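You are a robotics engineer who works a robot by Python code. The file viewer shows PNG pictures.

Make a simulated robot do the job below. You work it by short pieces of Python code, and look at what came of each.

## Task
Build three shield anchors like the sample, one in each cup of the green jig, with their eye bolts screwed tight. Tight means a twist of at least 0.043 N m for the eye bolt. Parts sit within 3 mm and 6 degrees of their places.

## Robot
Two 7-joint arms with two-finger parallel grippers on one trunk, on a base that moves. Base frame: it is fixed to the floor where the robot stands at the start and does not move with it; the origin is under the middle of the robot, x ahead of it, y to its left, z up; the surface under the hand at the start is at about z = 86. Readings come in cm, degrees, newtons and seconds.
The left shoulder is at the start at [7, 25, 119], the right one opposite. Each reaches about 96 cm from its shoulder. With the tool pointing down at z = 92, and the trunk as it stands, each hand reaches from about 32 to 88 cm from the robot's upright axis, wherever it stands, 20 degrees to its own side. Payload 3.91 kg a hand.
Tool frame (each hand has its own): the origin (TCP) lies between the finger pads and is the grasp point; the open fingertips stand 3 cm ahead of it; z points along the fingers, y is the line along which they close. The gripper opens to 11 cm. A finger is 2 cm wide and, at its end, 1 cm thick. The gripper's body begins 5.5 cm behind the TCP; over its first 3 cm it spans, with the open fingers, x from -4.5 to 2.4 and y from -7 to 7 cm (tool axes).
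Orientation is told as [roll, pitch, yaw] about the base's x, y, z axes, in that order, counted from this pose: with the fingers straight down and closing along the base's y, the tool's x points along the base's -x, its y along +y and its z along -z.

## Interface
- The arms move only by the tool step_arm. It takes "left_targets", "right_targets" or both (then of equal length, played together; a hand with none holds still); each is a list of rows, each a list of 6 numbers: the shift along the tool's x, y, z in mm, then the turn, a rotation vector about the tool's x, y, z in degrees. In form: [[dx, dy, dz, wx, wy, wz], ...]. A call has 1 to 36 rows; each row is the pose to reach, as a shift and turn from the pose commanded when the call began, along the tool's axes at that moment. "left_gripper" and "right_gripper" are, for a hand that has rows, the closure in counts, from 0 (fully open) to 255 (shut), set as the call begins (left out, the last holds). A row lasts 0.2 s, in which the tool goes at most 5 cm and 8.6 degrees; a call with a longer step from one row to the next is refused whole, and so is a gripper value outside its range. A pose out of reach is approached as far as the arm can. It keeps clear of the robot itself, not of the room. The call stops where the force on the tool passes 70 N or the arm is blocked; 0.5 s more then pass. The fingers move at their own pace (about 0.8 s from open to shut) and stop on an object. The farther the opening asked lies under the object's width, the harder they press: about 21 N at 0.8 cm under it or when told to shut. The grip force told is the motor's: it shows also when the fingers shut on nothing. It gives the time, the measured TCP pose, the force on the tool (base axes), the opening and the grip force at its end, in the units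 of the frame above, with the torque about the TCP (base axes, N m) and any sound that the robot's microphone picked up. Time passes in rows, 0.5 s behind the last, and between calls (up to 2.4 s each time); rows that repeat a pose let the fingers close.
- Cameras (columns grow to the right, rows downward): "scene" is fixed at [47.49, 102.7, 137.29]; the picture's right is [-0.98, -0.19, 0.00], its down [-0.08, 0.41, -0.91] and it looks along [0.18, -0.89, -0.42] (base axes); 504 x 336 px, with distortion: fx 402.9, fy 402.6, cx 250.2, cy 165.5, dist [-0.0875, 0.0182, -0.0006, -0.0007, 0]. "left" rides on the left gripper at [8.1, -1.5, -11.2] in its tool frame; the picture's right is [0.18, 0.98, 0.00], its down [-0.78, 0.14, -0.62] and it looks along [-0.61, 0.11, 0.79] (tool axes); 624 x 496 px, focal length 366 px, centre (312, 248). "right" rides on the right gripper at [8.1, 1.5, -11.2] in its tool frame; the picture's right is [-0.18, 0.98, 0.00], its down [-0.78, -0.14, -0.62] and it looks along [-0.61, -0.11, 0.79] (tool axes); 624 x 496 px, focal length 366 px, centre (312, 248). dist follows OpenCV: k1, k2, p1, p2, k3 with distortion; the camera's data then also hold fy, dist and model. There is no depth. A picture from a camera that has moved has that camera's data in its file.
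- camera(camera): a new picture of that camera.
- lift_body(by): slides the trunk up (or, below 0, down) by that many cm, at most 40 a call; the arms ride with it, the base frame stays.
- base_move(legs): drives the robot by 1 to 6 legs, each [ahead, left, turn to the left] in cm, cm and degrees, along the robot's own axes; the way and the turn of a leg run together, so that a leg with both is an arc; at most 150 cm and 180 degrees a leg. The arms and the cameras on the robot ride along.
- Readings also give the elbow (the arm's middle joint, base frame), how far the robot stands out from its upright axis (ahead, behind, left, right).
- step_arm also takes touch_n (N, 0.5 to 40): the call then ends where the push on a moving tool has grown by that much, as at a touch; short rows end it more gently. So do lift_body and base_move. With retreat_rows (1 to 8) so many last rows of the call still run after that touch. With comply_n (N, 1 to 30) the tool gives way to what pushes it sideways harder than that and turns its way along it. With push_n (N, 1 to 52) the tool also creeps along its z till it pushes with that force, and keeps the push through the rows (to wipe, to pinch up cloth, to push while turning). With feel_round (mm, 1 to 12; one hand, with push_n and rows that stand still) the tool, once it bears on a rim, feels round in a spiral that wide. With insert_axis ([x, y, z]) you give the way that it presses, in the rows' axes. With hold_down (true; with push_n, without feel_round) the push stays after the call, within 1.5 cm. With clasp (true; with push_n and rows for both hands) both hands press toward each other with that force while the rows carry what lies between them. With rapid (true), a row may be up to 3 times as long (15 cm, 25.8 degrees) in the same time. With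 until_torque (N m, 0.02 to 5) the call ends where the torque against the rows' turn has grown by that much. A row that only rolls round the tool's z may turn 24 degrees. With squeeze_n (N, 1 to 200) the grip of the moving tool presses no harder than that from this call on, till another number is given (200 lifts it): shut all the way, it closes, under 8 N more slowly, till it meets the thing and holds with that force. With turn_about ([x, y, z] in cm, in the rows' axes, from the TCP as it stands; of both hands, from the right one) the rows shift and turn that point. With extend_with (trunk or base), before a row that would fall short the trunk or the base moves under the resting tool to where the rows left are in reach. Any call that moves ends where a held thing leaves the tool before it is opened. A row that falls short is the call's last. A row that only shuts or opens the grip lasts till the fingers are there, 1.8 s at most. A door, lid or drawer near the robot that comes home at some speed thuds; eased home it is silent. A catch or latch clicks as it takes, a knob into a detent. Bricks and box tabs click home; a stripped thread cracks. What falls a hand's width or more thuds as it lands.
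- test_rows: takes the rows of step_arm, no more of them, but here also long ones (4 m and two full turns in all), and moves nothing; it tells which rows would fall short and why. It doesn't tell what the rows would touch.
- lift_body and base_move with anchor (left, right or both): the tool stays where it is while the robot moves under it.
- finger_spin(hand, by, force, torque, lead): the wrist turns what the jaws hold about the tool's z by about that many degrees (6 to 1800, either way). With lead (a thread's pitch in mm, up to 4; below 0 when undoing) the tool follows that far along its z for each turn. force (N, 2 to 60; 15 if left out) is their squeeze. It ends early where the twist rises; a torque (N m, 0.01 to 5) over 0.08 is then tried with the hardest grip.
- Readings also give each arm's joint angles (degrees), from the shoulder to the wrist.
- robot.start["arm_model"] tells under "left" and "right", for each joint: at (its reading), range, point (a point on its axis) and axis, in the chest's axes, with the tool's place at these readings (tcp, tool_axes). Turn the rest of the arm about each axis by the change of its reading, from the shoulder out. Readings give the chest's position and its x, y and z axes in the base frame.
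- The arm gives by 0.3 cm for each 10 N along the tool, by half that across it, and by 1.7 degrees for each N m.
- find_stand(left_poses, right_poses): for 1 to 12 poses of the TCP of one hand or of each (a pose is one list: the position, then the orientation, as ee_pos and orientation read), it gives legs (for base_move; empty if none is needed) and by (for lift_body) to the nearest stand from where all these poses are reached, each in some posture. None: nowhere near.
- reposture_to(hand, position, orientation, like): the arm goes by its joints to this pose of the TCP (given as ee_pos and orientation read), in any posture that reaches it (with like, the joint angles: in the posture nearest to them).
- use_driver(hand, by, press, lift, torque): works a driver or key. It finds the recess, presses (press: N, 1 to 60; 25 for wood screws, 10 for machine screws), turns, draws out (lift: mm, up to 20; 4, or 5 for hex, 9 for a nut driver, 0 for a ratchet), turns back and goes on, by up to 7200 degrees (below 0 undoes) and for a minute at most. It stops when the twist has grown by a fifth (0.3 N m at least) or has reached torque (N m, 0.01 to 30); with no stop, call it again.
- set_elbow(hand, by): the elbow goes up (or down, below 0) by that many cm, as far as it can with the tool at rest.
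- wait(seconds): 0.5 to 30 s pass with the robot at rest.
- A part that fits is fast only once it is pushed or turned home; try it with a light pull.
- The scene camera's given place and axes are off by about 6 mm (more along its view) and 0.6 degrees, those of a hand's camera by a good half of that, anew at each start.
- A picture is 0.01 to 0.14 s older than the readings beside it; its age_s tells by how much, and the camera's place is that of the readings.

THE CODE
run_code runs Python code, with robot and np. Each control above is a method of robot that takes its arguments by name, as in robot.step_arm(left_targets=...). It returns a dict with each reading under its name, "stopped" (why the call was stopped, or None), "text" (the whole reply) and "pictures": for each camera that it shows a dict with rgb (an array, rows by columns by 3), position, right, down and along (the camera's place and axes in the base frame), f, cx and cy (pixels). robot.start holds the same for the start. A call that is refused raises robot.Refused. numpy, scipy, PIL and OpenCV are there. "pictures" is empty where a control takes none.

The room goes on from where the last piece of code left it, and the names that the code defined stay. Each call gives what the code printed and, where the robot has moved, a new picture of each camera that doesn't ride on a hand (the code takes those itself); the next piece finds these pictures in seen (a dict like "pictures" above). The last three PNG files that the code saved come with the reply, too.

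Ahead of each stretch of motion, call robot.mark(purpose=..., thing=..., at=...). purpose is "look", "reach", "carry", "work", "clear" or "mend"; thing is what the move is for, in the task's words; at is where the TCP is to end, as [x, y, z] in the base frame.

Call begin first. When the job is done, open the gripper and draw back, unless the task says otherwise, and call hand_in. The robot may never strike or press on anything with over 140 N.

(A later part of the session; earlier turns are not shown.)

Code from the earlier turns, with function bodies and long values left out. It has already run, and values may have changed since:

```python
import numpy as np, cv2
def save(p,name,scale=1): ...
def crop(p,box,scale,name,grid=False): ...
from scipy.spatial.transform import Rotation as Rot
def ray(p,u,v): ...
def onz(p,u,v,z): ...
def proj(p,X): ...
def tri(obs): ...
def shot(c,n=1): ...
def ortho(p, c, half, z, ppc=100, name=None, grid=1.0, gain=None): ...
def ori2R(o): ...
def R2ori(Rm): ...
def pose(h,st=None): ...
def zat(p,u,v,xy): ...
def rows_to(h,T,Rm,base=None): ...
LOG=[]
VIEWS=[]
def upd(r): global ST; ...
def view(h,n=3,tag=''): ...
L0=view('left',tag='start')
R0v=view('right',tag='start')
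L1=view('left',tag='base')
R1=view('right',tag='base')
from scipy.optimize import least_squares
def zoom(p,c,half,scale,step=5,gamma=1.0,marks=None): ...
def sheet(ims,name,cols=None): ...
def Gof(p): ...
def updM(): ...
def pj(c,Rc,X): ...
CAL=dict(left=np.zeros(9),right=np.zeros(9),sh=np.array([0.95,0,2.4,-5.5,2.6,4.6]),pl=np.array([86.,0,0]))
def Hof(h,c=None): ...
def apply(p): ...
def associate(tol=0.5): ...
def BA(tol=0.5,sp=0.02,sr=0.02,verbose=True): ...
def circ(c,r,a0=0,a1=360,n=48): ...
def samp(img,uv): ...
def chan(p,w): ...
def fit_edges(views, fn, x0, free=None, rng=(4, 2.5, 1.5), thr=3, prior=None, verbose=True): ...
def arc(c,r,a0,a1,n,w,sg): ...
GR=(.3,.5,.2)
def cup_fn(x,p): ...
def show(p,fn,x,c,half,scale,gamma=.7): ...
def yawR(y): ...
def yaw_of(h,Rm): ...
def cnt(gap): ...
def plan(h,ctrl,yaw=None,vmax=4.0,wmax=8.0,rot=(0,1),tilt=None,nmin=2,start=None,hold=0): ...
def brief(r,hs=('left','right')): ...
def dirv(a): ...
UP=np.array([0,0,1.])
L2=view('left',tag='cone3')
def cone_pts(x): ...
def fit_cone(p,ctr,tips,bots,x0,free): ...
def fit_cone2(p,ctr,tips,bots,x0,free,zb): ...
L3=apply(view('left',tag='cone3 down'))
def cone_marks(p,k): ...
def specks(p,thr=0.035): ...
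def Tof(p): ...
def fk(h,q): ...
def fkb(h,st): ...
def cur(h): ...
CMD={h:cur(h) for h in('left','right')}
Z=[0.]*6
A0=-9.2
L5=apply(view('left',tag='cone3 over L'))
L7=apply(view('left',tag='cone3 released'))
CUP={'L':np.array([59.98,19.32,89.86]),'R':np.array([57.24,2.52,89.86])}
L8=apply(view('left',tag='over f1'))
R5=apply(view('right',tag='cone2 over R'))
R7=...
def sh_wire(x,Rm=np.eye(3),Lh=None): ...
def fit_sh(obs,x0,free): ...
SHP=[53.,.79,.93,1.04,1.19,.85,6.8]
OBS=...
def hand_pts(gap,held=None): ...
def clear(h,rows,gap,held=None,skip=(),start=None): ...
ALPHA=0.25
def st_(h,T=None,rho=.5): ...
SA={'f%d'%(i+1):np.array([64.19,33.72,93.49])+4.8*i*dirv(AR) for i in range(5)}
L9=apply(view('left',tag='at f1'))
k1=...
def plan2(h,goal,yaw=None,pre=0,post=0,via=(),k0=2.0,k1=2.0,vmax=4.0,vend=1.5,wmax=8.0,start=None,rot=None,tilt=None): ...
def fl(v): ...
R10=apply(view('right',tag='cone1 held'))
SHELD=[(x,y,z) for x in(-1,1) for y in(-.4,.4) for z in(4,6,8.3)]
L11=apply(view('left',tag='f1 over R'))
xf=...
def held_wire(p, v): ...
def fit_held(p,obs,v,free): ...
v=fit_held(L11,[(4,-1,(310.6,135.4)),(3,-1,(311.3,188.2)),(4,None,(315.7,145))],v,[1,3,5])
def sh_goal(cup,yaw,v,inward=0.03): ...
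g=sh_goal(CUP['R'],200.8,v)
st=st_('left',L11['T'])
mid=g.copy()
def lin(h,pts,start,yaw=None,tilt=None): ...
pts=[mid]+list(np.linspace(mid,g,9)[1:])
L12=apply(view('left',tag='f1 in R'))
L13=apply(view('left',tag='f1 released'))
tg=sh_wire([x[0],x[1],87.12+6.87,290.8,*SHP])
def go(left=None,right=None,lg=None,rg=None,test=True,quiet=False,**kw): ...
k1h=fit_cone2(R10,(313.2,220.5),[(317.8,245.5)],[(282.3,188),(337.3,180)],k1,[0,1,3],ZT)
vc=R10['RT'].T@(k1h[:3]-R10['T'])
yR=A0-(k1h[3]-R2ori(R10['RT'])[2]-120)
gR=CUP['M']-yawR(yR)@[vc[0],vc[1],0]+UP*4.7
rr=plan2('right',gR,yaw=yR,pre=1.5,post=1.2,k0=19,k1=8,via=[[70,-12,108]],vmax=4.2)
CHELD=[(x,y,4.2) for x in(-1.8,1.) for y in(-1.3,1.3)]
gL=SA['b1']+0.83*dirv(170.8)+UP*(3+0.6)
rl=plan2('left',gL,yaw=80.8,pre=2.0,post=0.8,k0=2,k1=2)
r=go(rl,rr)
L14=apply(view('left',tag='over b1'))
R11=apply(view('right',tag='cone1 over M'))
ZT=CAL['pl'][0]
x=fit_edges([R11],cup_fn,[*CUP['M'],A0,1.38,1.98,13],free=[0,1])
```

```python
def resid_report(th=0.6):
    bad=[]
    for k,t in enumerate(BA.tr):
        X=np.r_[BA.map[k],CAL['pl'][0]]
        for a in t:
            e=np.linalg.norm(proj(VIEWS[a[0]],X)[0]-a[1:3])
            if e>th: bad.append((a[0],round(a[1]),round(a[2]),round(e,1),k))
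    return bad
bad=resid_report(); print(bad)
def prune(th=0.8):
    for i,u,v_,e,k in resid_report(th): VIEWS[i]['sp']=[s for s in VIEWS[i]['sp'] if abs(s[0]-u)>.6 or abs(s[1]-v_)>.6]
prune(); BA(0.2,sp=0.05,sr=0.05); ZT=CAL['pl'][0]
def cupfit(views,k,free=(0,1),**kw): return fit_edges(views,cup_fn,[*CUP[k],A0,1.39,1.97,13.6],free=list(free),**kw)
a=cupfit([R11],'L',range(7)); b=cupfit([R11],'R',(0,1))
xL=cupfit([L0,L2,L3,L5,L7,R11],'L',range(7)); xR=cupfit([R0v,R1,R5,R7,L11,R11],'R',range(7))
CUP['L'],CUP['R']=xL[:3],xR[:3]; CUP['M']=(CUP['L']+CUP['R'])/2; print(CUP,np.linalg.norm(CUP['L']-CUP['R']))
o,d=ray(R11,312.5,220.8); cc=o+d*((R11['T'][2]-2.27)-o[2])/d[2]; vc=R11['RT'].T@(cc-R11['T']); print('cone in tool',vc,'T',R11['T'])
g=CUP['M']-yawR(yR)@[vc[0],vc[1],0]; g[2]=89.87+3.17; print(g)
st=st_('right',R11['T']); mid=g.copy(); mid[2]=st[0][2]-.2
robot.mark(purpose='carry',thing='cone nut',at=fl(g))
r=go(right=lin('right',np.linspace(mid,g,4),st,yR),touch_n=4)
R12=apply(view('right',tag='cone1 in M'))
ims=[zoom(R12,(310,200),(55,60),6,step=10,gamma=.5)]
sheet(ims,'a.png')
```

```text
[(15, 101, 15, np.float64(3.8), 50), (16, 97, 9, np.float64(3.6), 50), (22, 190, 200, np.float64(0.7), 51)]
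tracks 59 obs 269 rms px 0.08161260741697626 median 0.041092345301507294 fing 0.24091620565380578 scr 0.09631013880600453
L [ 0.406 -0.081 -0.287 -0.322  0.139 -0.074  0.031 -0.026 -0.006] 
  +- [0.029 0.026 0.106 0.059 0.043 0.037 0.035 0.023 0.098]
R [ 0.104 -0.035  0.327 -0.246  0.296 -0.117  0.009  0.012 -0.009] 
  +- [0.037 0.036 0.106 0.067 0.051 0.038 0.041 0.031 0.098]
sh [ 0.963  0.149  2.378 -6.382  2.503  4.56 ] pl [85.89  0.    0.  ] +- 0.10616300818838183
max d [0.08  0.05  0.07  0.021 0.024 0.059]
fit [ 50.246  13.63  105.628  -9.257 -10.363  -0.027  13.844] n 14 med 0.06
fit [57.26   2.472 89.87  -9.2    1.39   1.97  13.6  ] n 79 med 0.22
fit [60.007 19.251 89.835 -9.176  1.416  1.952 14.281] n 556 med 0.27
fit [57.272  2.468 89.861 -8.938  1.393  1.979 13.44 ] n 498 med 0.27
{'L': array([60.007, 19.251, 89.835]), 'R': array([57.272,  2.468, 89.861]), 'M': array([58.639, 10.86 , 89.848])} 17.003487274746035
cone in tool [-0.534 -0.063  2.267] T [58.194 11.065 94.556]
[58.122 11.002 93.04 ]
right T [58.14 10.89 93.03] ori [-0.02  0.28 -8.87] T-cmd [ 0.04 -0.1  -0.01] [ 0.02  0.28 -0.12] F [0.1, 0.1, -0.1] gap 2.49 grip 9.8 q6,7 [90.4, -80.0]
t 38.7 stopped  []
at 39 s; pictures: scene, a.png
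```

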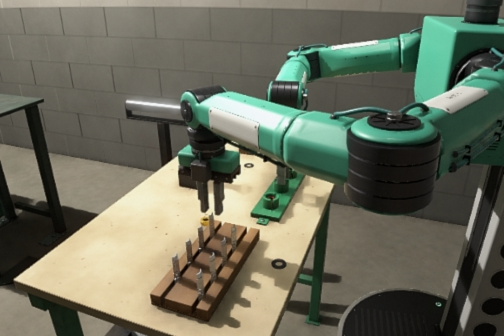

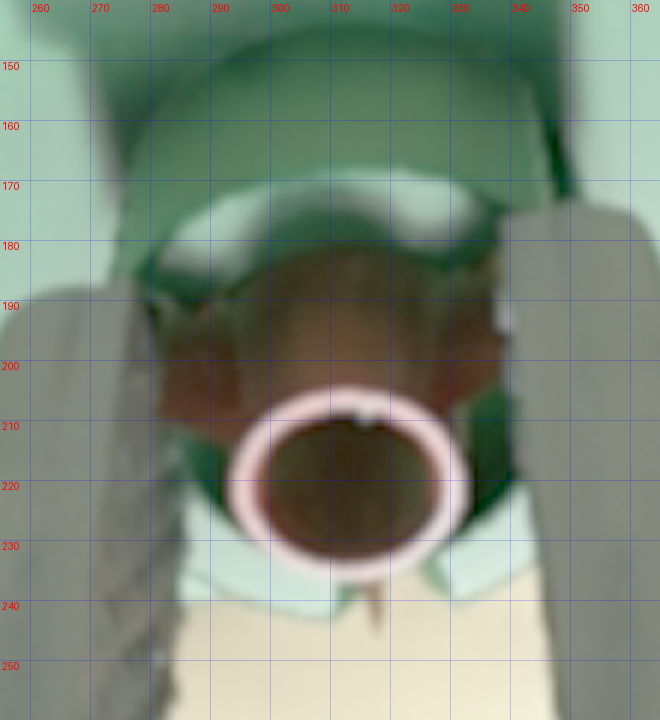

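```python
obs=[(L8,'mid',-1,(178,195.5)),(L8,'mid',0,(179.8,218.3)),(L8,3,-1,(186.3,182.6)),(L8,3,None,(196.1,198)),(L8,1,None,(186.8,208)),(L8,0,None,(183.5,207)),
     (L0,'mid',-1,(491.3,200.2)),(L0,'mid',0,(503,204.2)),(L1,'mid',-1,(550,97.2)),(L1,'mid',0,(563.5,103.3)),(L14,3,-1,(310,169)),(L14,3,None,(316.4,184)),(L14,1,-1,(306.3,180.8)),(L14,1,0,(300.8,207.6))]
xb=fit_sh(obs,[*SA['b1'],170.8,*SHP],[0,1,2,3])
xf=fit_sh([(L8,0,-1,(305.2,172)),(L8,1,-1,(307.3,170.8)),(L8,0,0,(300.8,195.3)),(L8,1,0,(303,197.2)),(L8,3,-1,(311,159.3)),(L8,3,None,(317.6,172)),(L8,1,None,(312.6,181)),(L8,0,None,(309.7,181)),
     (L0,'mid',-1,(510,138.2)),(L0,'mid',0,(523.2,143.3)),(L1,'mid',-1,(582.5,5.3)),(L1,'mid',0,(597.2,13.2)),(L9,3,-1,(311.8,188.3)),(L9,3,None,(319,204))],[*SA['f1'],170.8,*SHP],[0,1,2,3])
AR=80.8
SA={'f%d'%(i+1):xf[:3]+4.8*i*dirv(AR) for i in range(5)}; SA.update({'b%d'%(i+1):xb[:3]+4.8*i*dirv(AR) for i in range(4)})
DEP=1.4
gL=SA['b1']+0.83*dirv(170.8)+UP*(3-DEP); st=st_('left',L14['T'],.7); mid=gL+UP*1.2
robot.mark(purpose='reach',thing='shield',at=fl(gL))
r=go(lin('left',[mid,gL],st,80.8),[Z],rg=3.8)
L15=apply(view('left',tag='at b1')); R13=apply(view('right',tag='cone1 released'))
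BA(0.2,sp=0.05,sr=0.05,verbose=False)
print('shield in tool',L15['RT'].T@(SA['b1']-L15['T']))
kk=np.array([*CUP['M'][:2],87.15+1.9,A0,.8,1.46,.05,1.9])
sheet([zoom(R13,(312,200),(55,60),7,step=0,gamma=.55,marks=cone_marks(R13,kk)),zoom(L15,(310,190),(30,45),10,gamma=.8,marks=[proj(L15,w) for w in sh_wire([*SA['b1'],170.8,*SHP])])],'a.png')
sheet([zoom(R13,(110,260),(90,90),5,gamma=.8,step=10,marks=[proj(R13,w) for w in sh_wire([*CUP['R'][:2],87.13+6.87,290.8,*SHP])])],'b.png')
```

```text
[ 70.507  35.083  93.489 171.294  53.      0.79    0.93    1.04    1.19    0.85    6.87 ] [-0.1 -0.2 -0.5  0.   0.1  0.4  0.   0.2  0.6 -0.2  0.2 -0.5  0.   0.2  0.6 -0.2  0.   0.1 -0.   0.2 -0.3 -0.1  0.2  0.1]
[ 64.194  33.692  93.476 171.272  53.      0.79    0.93    1.04    1.19    0.85    6.87 ] [ 0.   0.2  0.1 -0.4  0.4 -0.1 -0.5  0.2  0.3 -0.2  0.1  0.   0.   0.3  0.  -0.3 -0.3 -0.   0.5  0.1 -0.1 -0.1  0.3  0.1]
left T [69.66 35.2  95.07] ori [ 0.12  0.17 80.74] T-cmd [-0.06 -0.11 -0.  ] [-0.15  0.15 -0.06] F [-0.3, 0.1, -0.5] gap 2.02 grip 0.0 q6,7 [85.4, -58.3]
right T [58.02 10.89 93.03] ori [-0.13  0.32 -8.92] T-cmd [-0.09 -0.07 -0.01] [-0.08  0.31 -0.16] F [-1.1, 0.1, 0.1] gap 3.77 grip 0.0 q6,7 [90.4, -79.9]
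t 39.7 stopped  []
shield in tool [-0.035 -0.866  1.584]
at 40 s; pictures: scene, a.png, b.png
```

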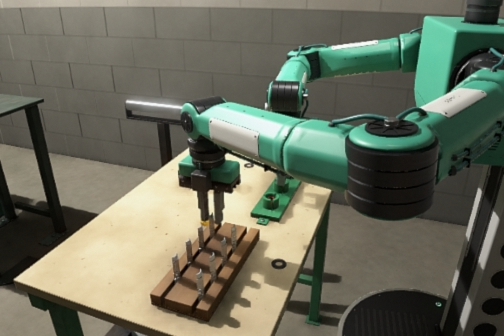

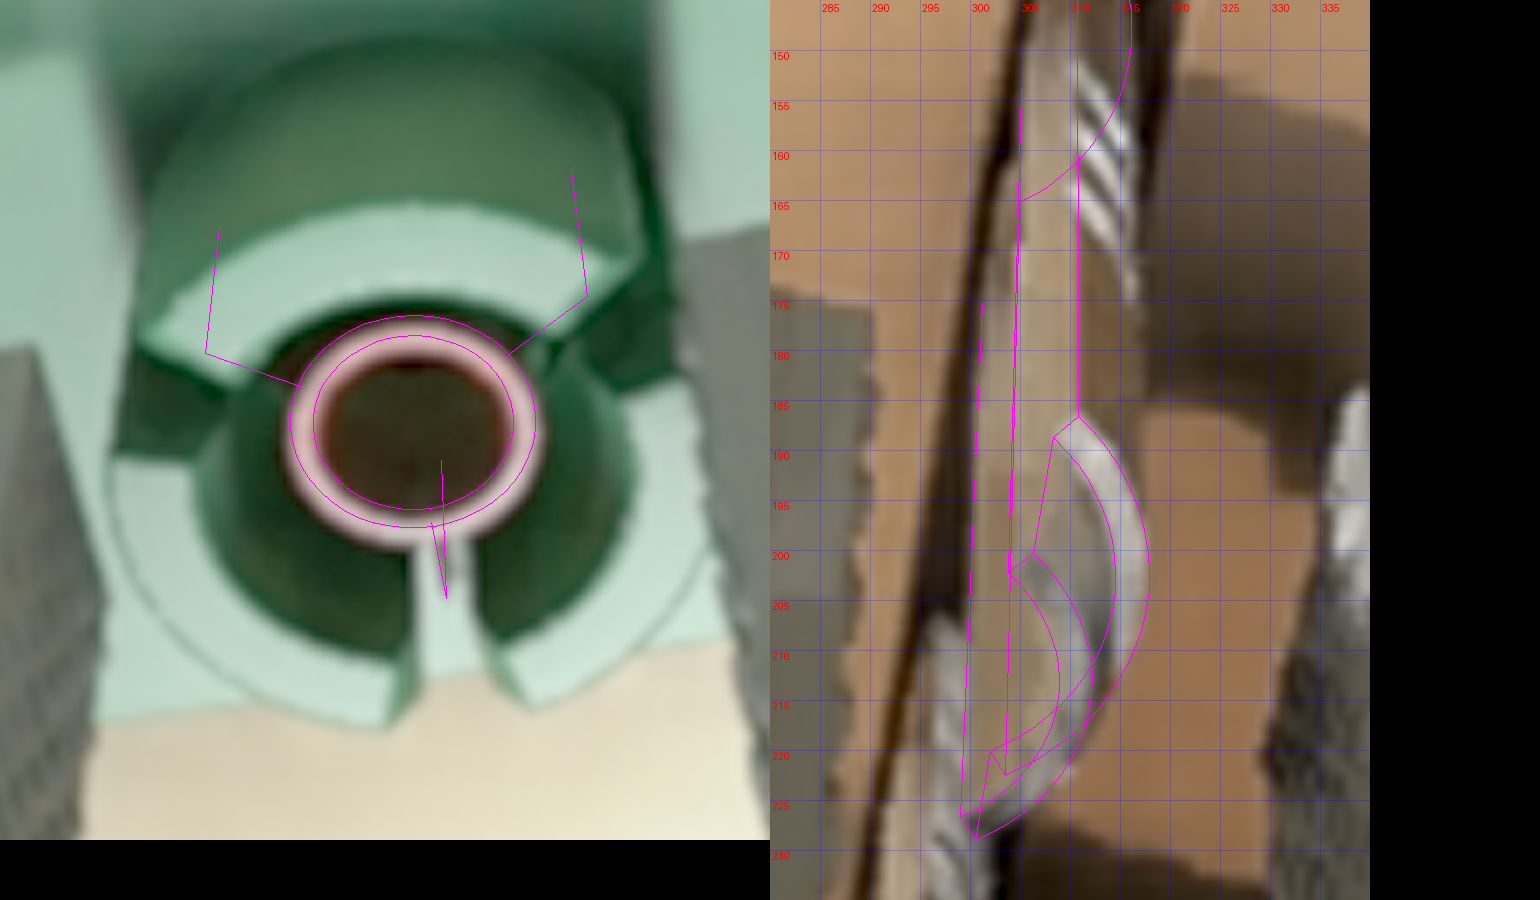

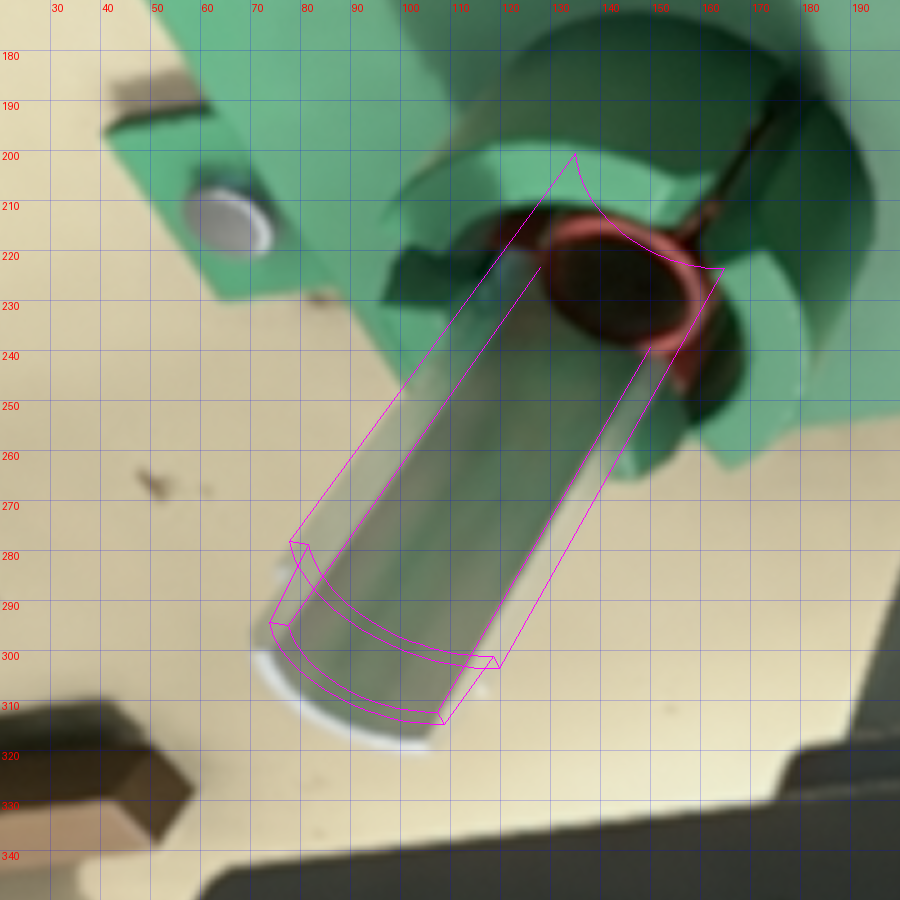

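```python
print(R13['d'],len(R13['sp']),L13['d'],len(L13['sp']))
sheet([zoom(R11,(102,275),28,12,gamma=.9),zoom(R13,(92,298),28,12,gamma=.9)],'a.png')
xs=fit_sh([(R13,1,0,(70.3,297.3)),(R13,1,-1,(105.6,320.3)),(L13,1,0,(302,231)),(L13,3,-1,(312,189)),(L13,3,None,(319.2,204))],[*CUP['R'][:2],94.1,290.8,*SHP],[0,1,2,3])
print(tri([(R13,143.5,226.5),(L13,294.6,164),(L11,296.3,137.7),(R7,306.7,182.3)]))
```

```text
[ 0.031 -0.027  0.028 -0.001 -0.004  0.011] 7 [-0.032  0.012  0.019  0.009  0.013  0.016] 14
[ 57.264   2.474  94.228 289.811  53.      0.79    0.93    1.04    1.19    0.85    6.87 ] [ 0.3  1.1  0.3 -1.3 -0.4  0.5  0.6  0.3  0.1]
(array([57.224,  2.504, 89.256]), [array([0.5, 0.6]), array([0.4, 0.4]), array([0.3, 0.4]), array([-0.2, -1.2])])
at 40 s; pictures: a.png
```

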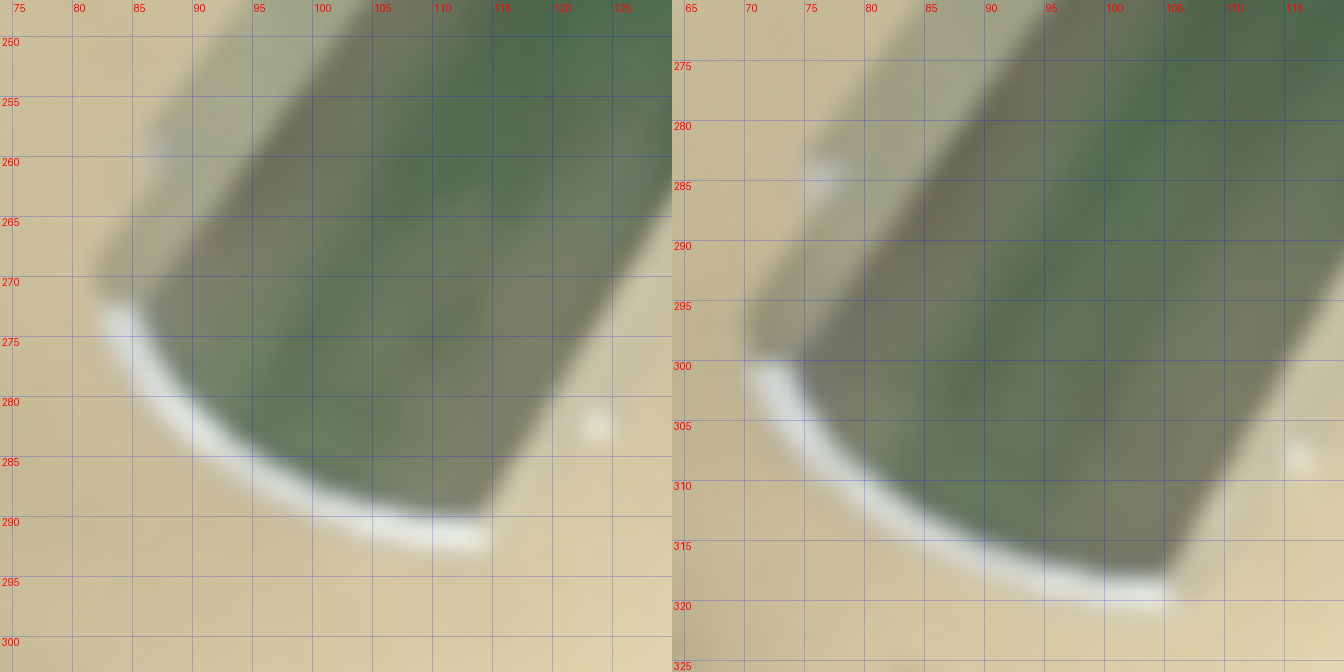

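```python
ZF=87.36; ZS=94.24
def ring_fn(x,p):
    return [arc(x[:3],x[3],0,360,40,(.3,.5,.2),1)]
ring2,e=tri([(L0,65+252/14-.5,178+305/14-.5),(L1,64.3,116.3),(R1,430,275.7)]); print(ring2,e)
r=go([Z],lg=0,squeeze_n=10)
L16=apply(view('left',tag='b1 held'))
vb=np.array([*(L15['RT'].T@(SA['b1']-L15['T'])),0,0,6.87]); vb[1]=-.84
del OBS['b1']; OBS['inR']=(*(CUP['R']+.83*dirv(290.8))[:2],1.0,94.3)
ph=170.8; g=sh_goal(CUP['R'],80.8,vb)+0.25*dirv(ph); g[2]=90.3+vb[2]+vb[5]
rl=plan2('left',g,yaw=80.8,pre=2.4,post=0,k0=3.0,k1=0,via=[[56,16,100],g+3.5*dirv(ph-25)+UP*1.2],vend=1.0); print(len(rl),plan2.pts[-4:])
clear('left',rl,0.6,SHELD,skip=('srack',))
gR=ring2+UP*4.5
rr=plan2('right',gR,yaw=-45,pre=2.0,post=1,k0=5,k1=4,via=[[68,2,99]]); print(len(rr)); assert clear('right',rr,3.8,skip=('cupM',))>1
print(robot.test_rows(left_targets=rl+[rl[-1]]*max(0,len(rr)-len(rl)),right_targets=rr+[rr[-1]]*max(0,len(rl)-len(rr)))['text'])
```

```text
[81.866 -9.96  86.815] [array([ 0.5, -0.4]), array([-0.9,  0.7]), array([ 0.2, -0.3])]
left T [69.65 35.16 95.  ] ori [-0.17  0.24 80.76] T-cmd [-0.06 -0.13 -0.07] [-0.25 -0.15 -0.03] F [-1.3, 0.4, 0.2] gap 0.63 grip 10.5 q6,7 [85.1, -58.3]
t 41.1 stopped  []
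14 [[55.033  8.926 99.877]
 [54.685  5.689 99.6  ]
 [55.32   3.53  99.156]
 [56.22   2.604 98.754]]
left clear [('inR', 0.1), ('cupR', 0.6), ('cupM', 1.8)]
12
right clear [('sample', 2.3), ('bolt1', 3.0), ('inR', 3.6)]
every row is in reach
at 41 s; pictures: scene
```

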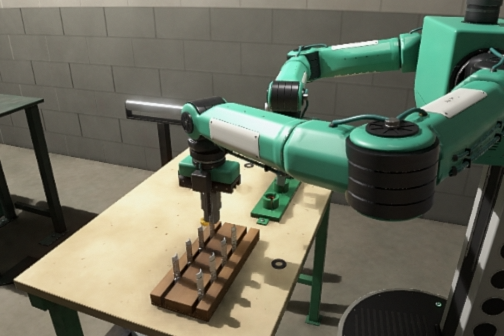

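```python
robot.mark(purpose='carry',thing='shield',at=fl(g))
r=go(rl,rr)
L17=apply(view('left',tag='b1 over R')); R14=apply(view('right',tag='over ring2'))
BA(0.2,sp=0.05,sr=0.05,verbose=False); print(L17['T'],L17['d'],len(L17['sp']),R14['T'],R14['d'],len(R14['sp']))
def placed_marks(p,k,phs): return [(proj(p,w),(255,255,0,255)) for ph in phs for w in sh_wire([*CUP[k][:2],ZS,ph,*SHP])[:4]]
def cup_marks(p,k): return [(proj(p,a[0]),(0,255,255,255)) for a in cup_fn([*CUP[k],A0,1.40,1.97,13.8],p)]
sheet([zoom(L17,(300,150),(42,55),9,gamma=.7),zoom(L17,(300,150),(42,55),9,gamma=.7,step=0,marks=[proj(L17,w) for w in held_wire(L17,vb)]+cup_marks(L17,'R')+placed_marks(L17,'R',[290.8]))],'a.png')
save(R14,'b.png',2)
```

```text
left T [56.06  2.79 98.79] ori [-0.08  0.08 80.72] T-cmd [-0.16  0.18  0.03] [-0.09 -0.06 -0.08] F [0.1, -0.2, -0.8] gap 0.63 grip 11.2 q6,7 [90.0, -8.2]
right T [82.03 -9.85 91.34] ori [ -0.15   0.35 -44.64] T-cmd [0.16 0.11 0.02] [0.14 0.35 0.36] F [0.0, 0.1, -1.0] gap 3.77 grip 0.2 q6,7 [86.9, -88.1]
t 45.1 stopped  []
[56.135  2.824 98.796] [ 0.072  0.03   0.011 -0.004 -0.037  0.006] 12 [82.043 -9.849 91.35 ] [ 0.017 -0.002  0.012 -0.002 -0.003  0.002] 7
at 45 s; pictures: scene, a.png, b.png
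```

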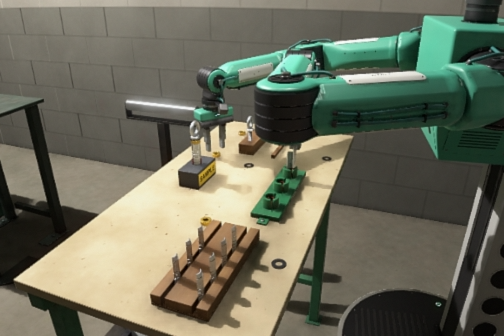

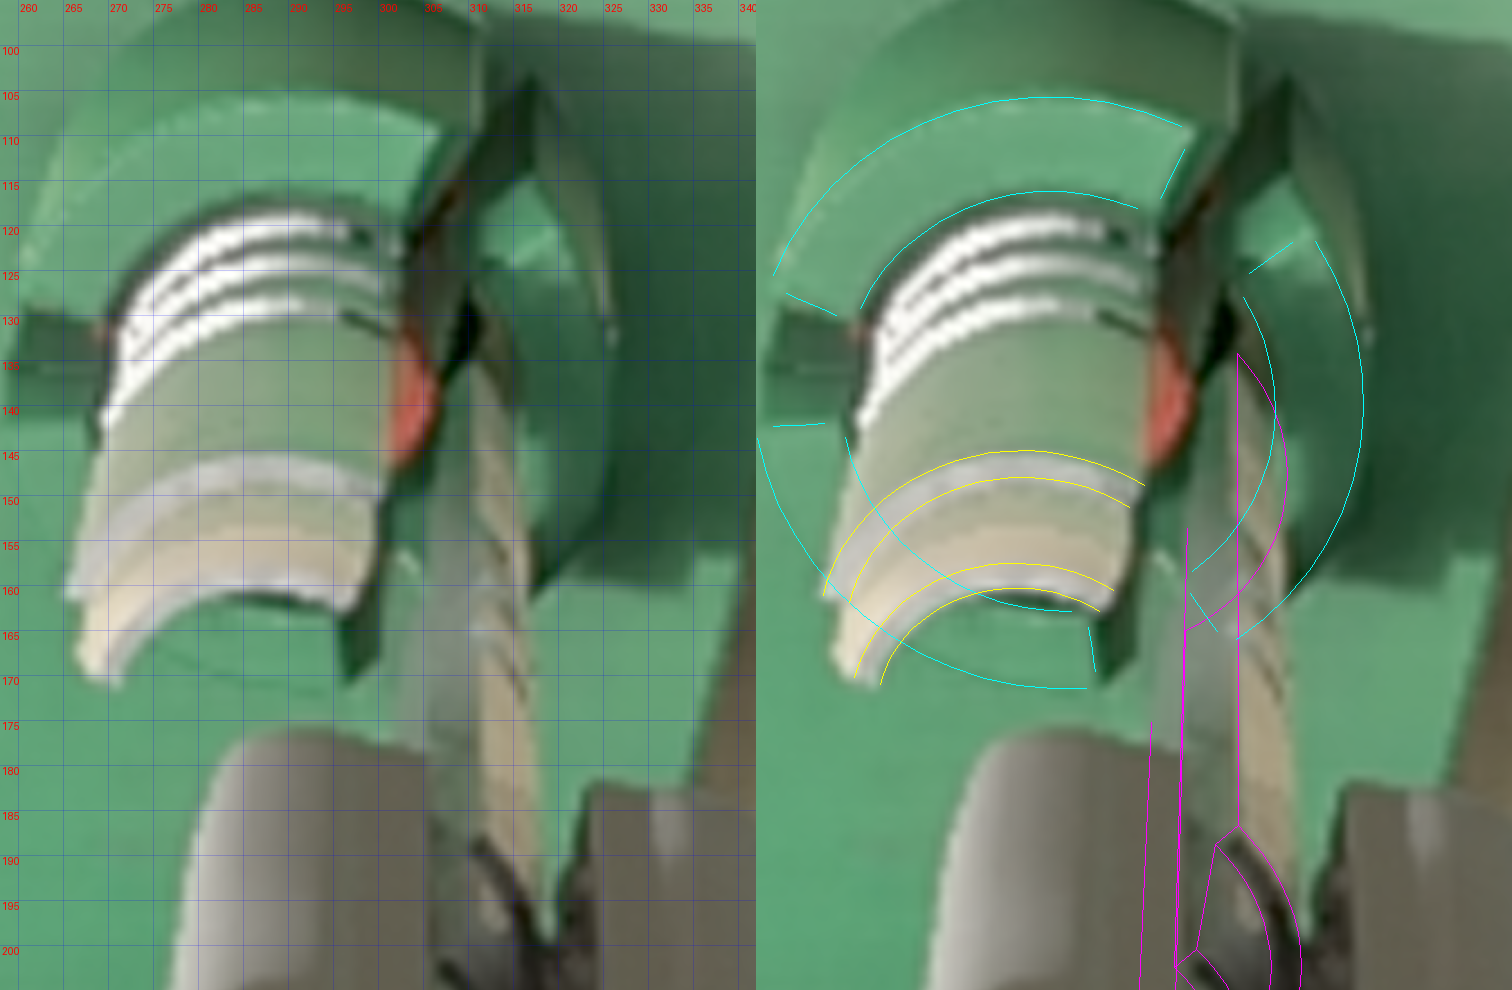

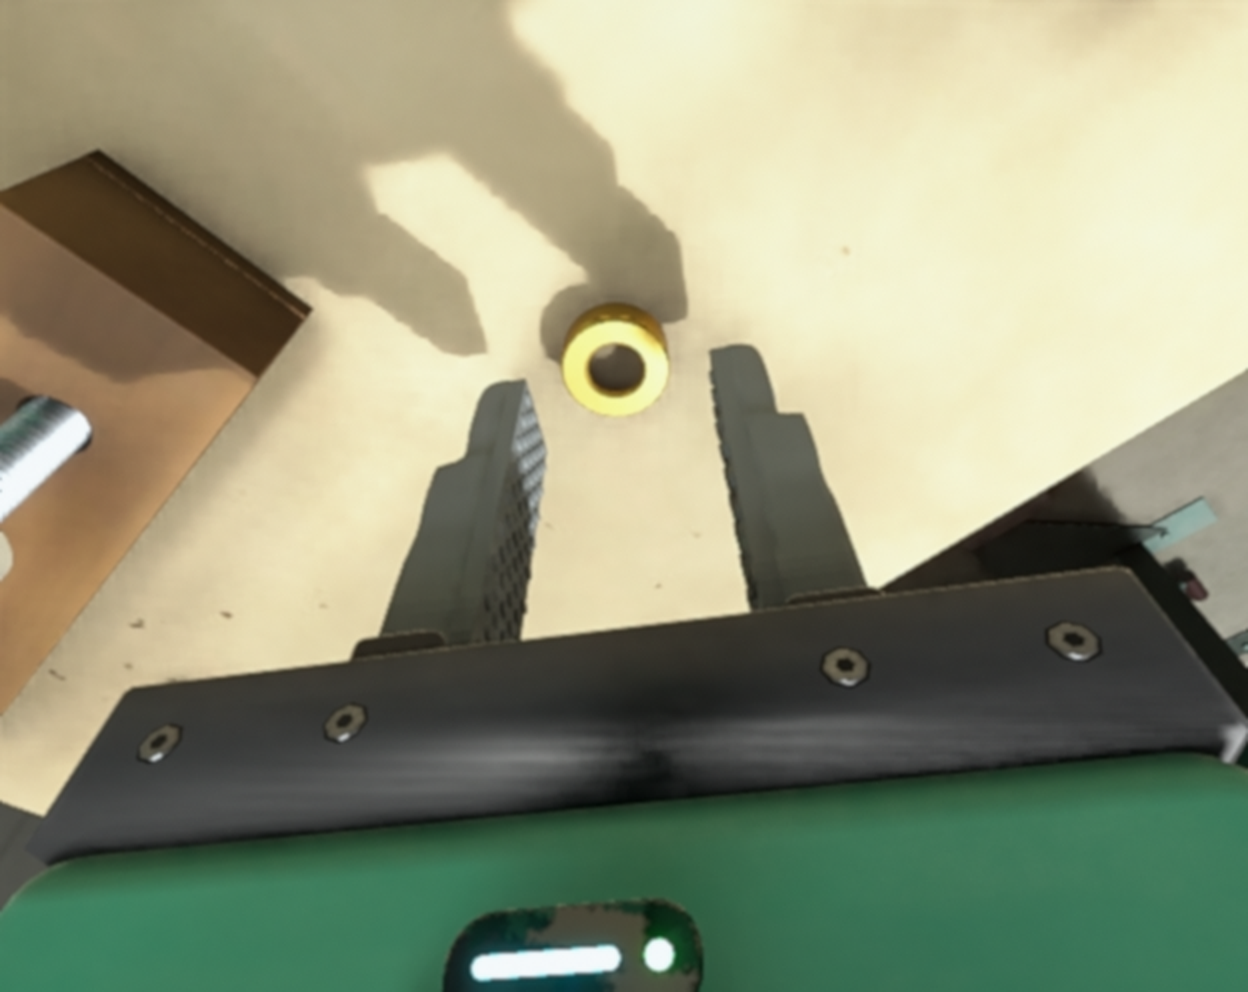

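```python
def sh_insert(k,yaw,v,p,zend,rho=.6):
    g=sh_goal(CUP[k],yaw,v,inward=0.02); g[2]=zend
    st=st_('left',p['T'],rho); mid=g.copy(); mid[2]=st[0][2]-.15
    robot.mark(purpose='carry',thing='shield',at=fl(g)); n=int(np.ceil((mid[2]-g[2])/.42))+1
    r=go(lin('left',np.linspace(mid,g,n),st,yaw),touch_n=3); return r,g
def sh_off(p,k,v):
    b=np.array([v[0],v[1]-np.radians(v[3])*(v[5]-1.2),v[2]+v[5]]); ax=p['T']+p['RT']@b; o=p['RT'].T@((CUP[k]-ax)*[1,1,0])
    print('foot z',round(ax[2],2),'cup from axis (tangential, outward)',o[:2],'T',p['T'],'specks',len(p['sp']))
def look_sh(p,k,v,phs,name='a.png',c=(300,165),held=True):
    sheet([zoom(p,c,(42,60),8,gamma=.7,step=10),zoom(p,c,(42,60),8,gamma=.7,step=0,marks=([proj(p,w) for w in held_wire(p,v)] if held else [])+cup_marks(p,k)+placed_marks(p,k,phs))],name)
def localize(p,sp=0.06,sr=0.06):
    # pose of one view from the speck map
    p['sp']=specks(p); p['d']=np.zeros(6); apply(p); Mp=np.column_stack([BA.map,np.full(len(BA.map),CAL['pl'][0])])
    for tol in(0.35,0.15):
        pr=[]
        for u,v_,pk,a in p['sp']:
            X=onz(p,u,v_,CAL['pl'][0]); dd=np.linalg.norm(Mp-X,axis=1); j=dd.argmin()
            if dd[j]<tol: pr.append((j,u,v_))
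        if not pr: break
        J=[a[0] for a in pr]; uv=np.array([a[1:] for a in pr])
        def res(d): p['d']=d; apply(p); return np.r_[((proj(p,Mp[J])-uv)/.3).ravel(),d[:3]/sp,d[3:]/sr]
        s=least_squares(res,p['d'],loss='cauchy',f_scale=2.0,diff_step=None,x_scale=.05); p['d']=s.x; apply(p)
    p['nm']=len(pr); return p
def look(h,tag='',keep=True):
    p=view(h,tag=tag); localize(p); return p
sh_off(L17,'R',vb)
r,g=sh_insert('R',80.8,vb,L17,ZS+3.2)
L18=look('left','b1 in R'); sh_off(L18,'R',vb); print(L18['nm'],L18['d']); look_sh(L18,'R',vb,[290.8])
```

```text
foot z 90.34 cup from axis (tangential, outward) [ 0.192 -0.322] T [56.135  2.824 98.796] specks 12
left T [56.43  2.52 97.35] ori [-0.09  0.05 80.63] T-cmd [-0.06  0.06 -0.07] [-0.07 -0.08 -0.17] F [0.3, -0.1, 0.9] gap 0.63 grip 11.0 q6,7 [89.2, -8.6]
t 46.2 stopped  []
foot z 88.95 cup from axis (tangential, outward) [-0.031  0.023] T [56.438  2.546 97.401] specks 15
13 [ 0.009  0.025  0.053 -0.008 -0.031  0.067]
at 46 s; pictures: scene, a.png
```

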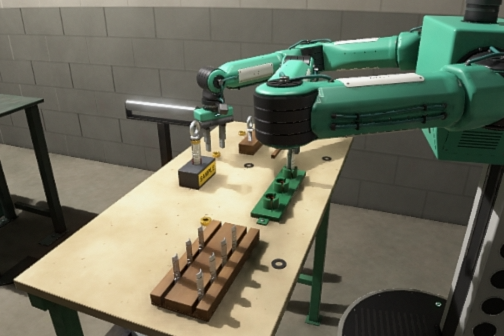

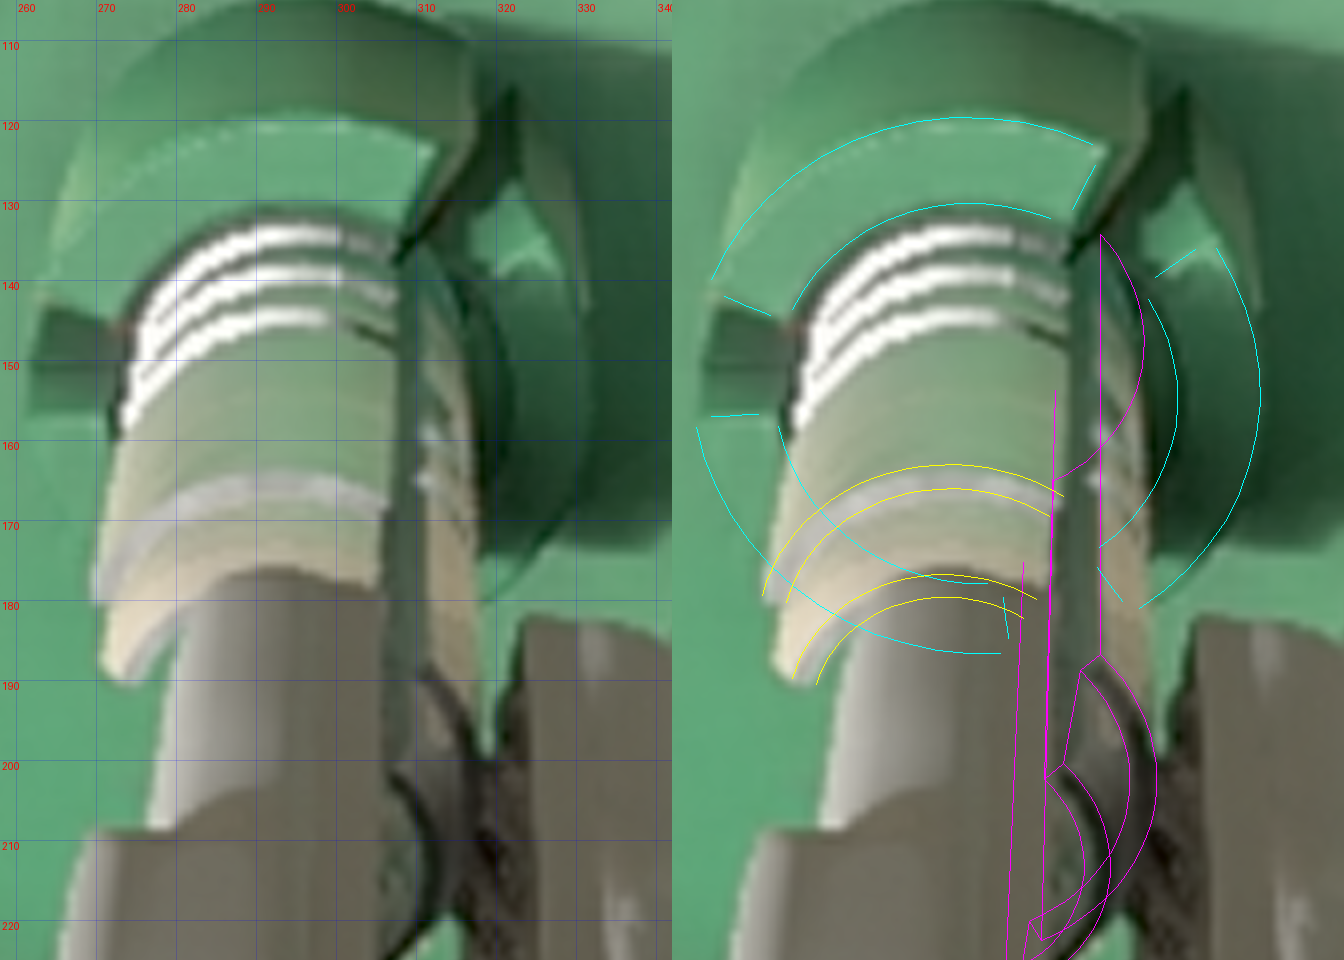

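```python
robot.mark(purpose='clear',thing='shield',at=fl(CMD['left'][0]))
r=go([Z],lg=2.0)
L19=look('left','b1 released'); look_sh(L19,'R',vb,[290.8,170.8],held=False)
YB=(.5,.5,-1.0)
def ring_fn(x,p):
    # cx,cy,ztop,R,hole,zbottom
    a=np.degrees(np.arctan2(p['position'][1]-x[1],p['position'][0]-x[0]))
    return [arc(x[:3],x[4],a-70,a+70,14,GR,1),arc(x[:3],x[3],a+100,a+260,24,YB,-1),arc(x[:3],x[3],a-60,a+60,14,GR,-1),arc([x[0],x[1],x[5]],x[3],a-60,a+60,14,(0,0,1.),1)]
xr=fit_edges([R14,L1],ring_fn,[*ring2,1.22,.65,ZT],free=[0,1,2,3,4,5])
sheet([zoom(R14,(308,180),36,12,step=0,marks=[proj(R14,a[0]) for a in ring_fn(xr,R14)])],'b.png')
```

```text
left T [56.44  2.49 97.36] ori [-0.01  0.06 80.63] T-cmd [-0.03  0.02 -0.04] [-0.05  0.01 -0.15] F [0.4, 0.3, -0.4] gap 2.0 grip 0.1 q6,7 [89.2, -8.6]
t 46.8 stopped  []
fit [81.854 -9.947 86.908  1.245  0.703 85.875] n 132 med 0.13
at 47 s; pictures: scene, a.png, b.png
```

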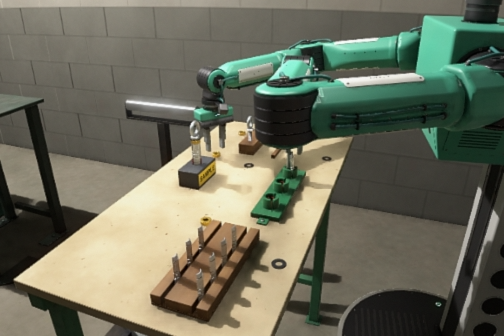

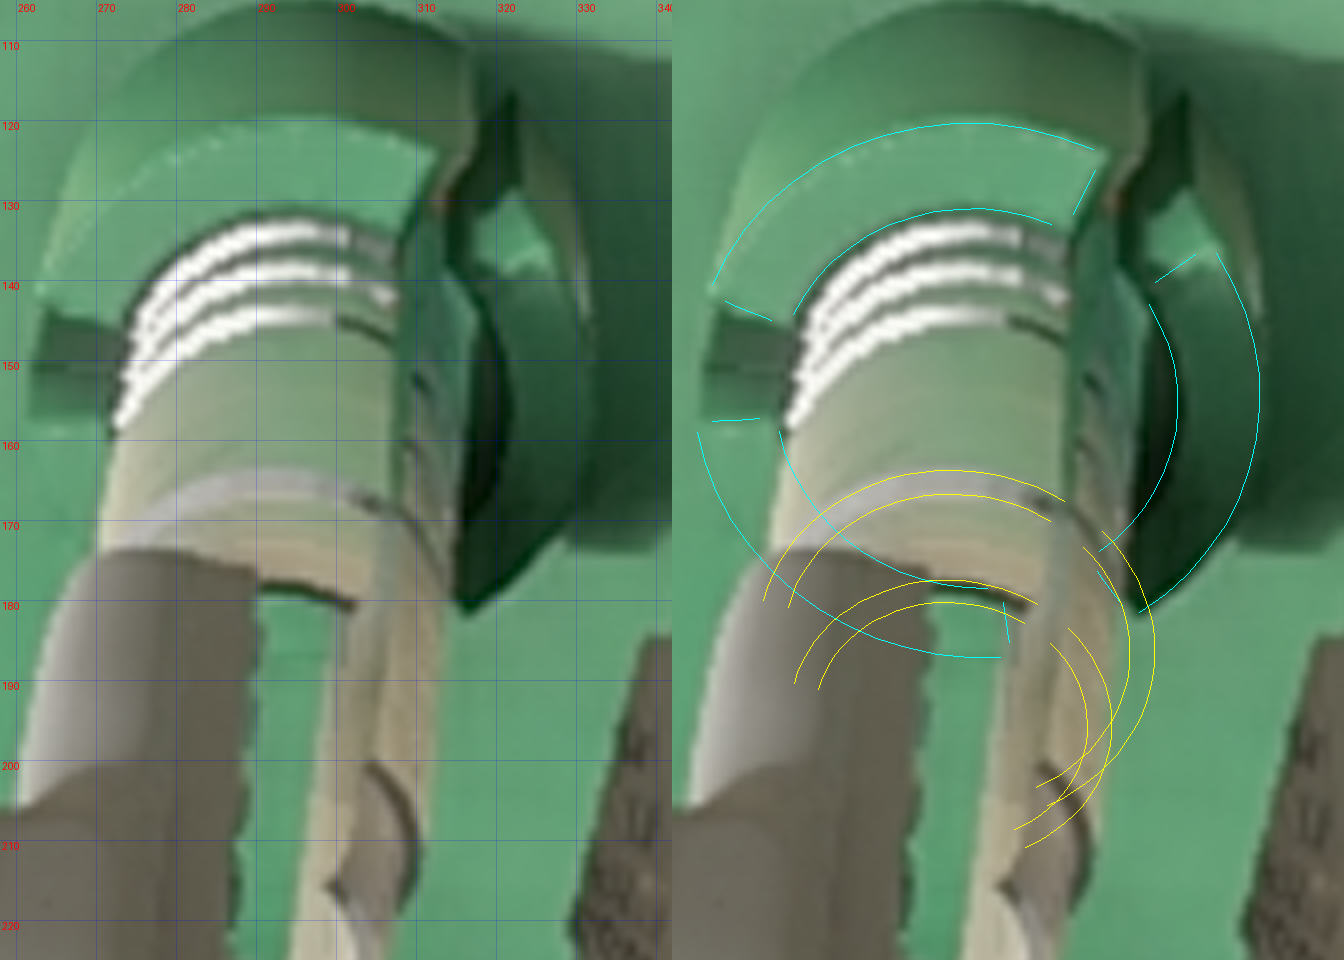

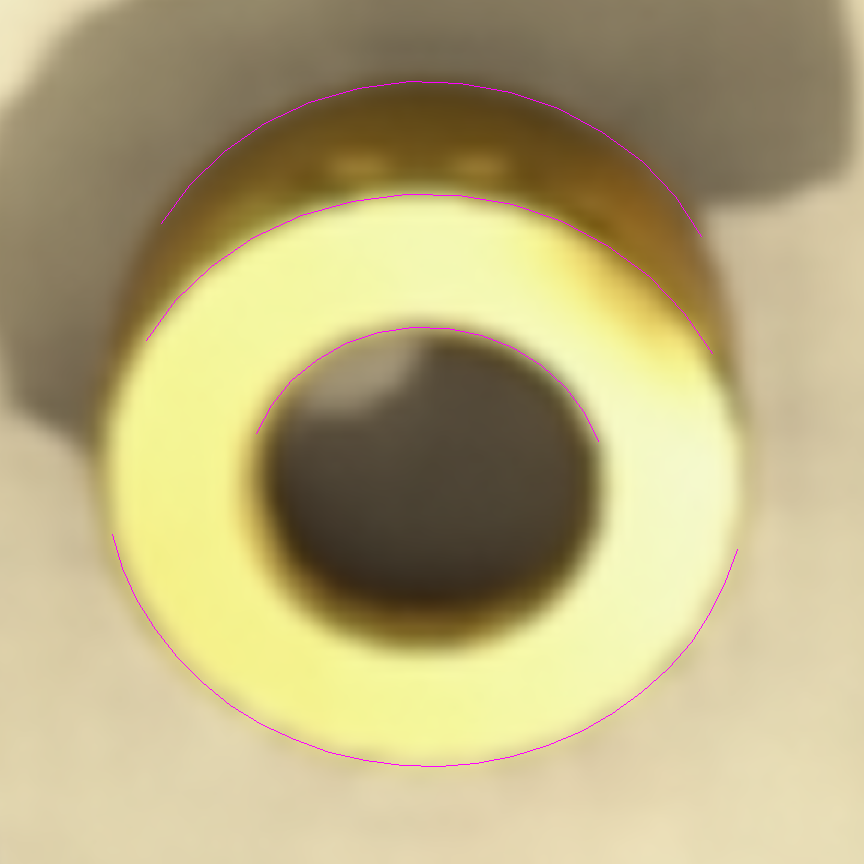

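```python
L20=look('left','b1 stuck')
sheet([zoom(L18,(305,185),(36,70),9,gamma=.7),zoom(L20,(305,185),(36,70),9,gamma=.7)],'a.png')
Sx=shot('scene',4); sheet([zoom(Sx,(290,160),(18,24),22)],'b.png'); save(L20,'c.png',2)
```

```text
at 47 s; pictures: a.png, b.png, c.png
```

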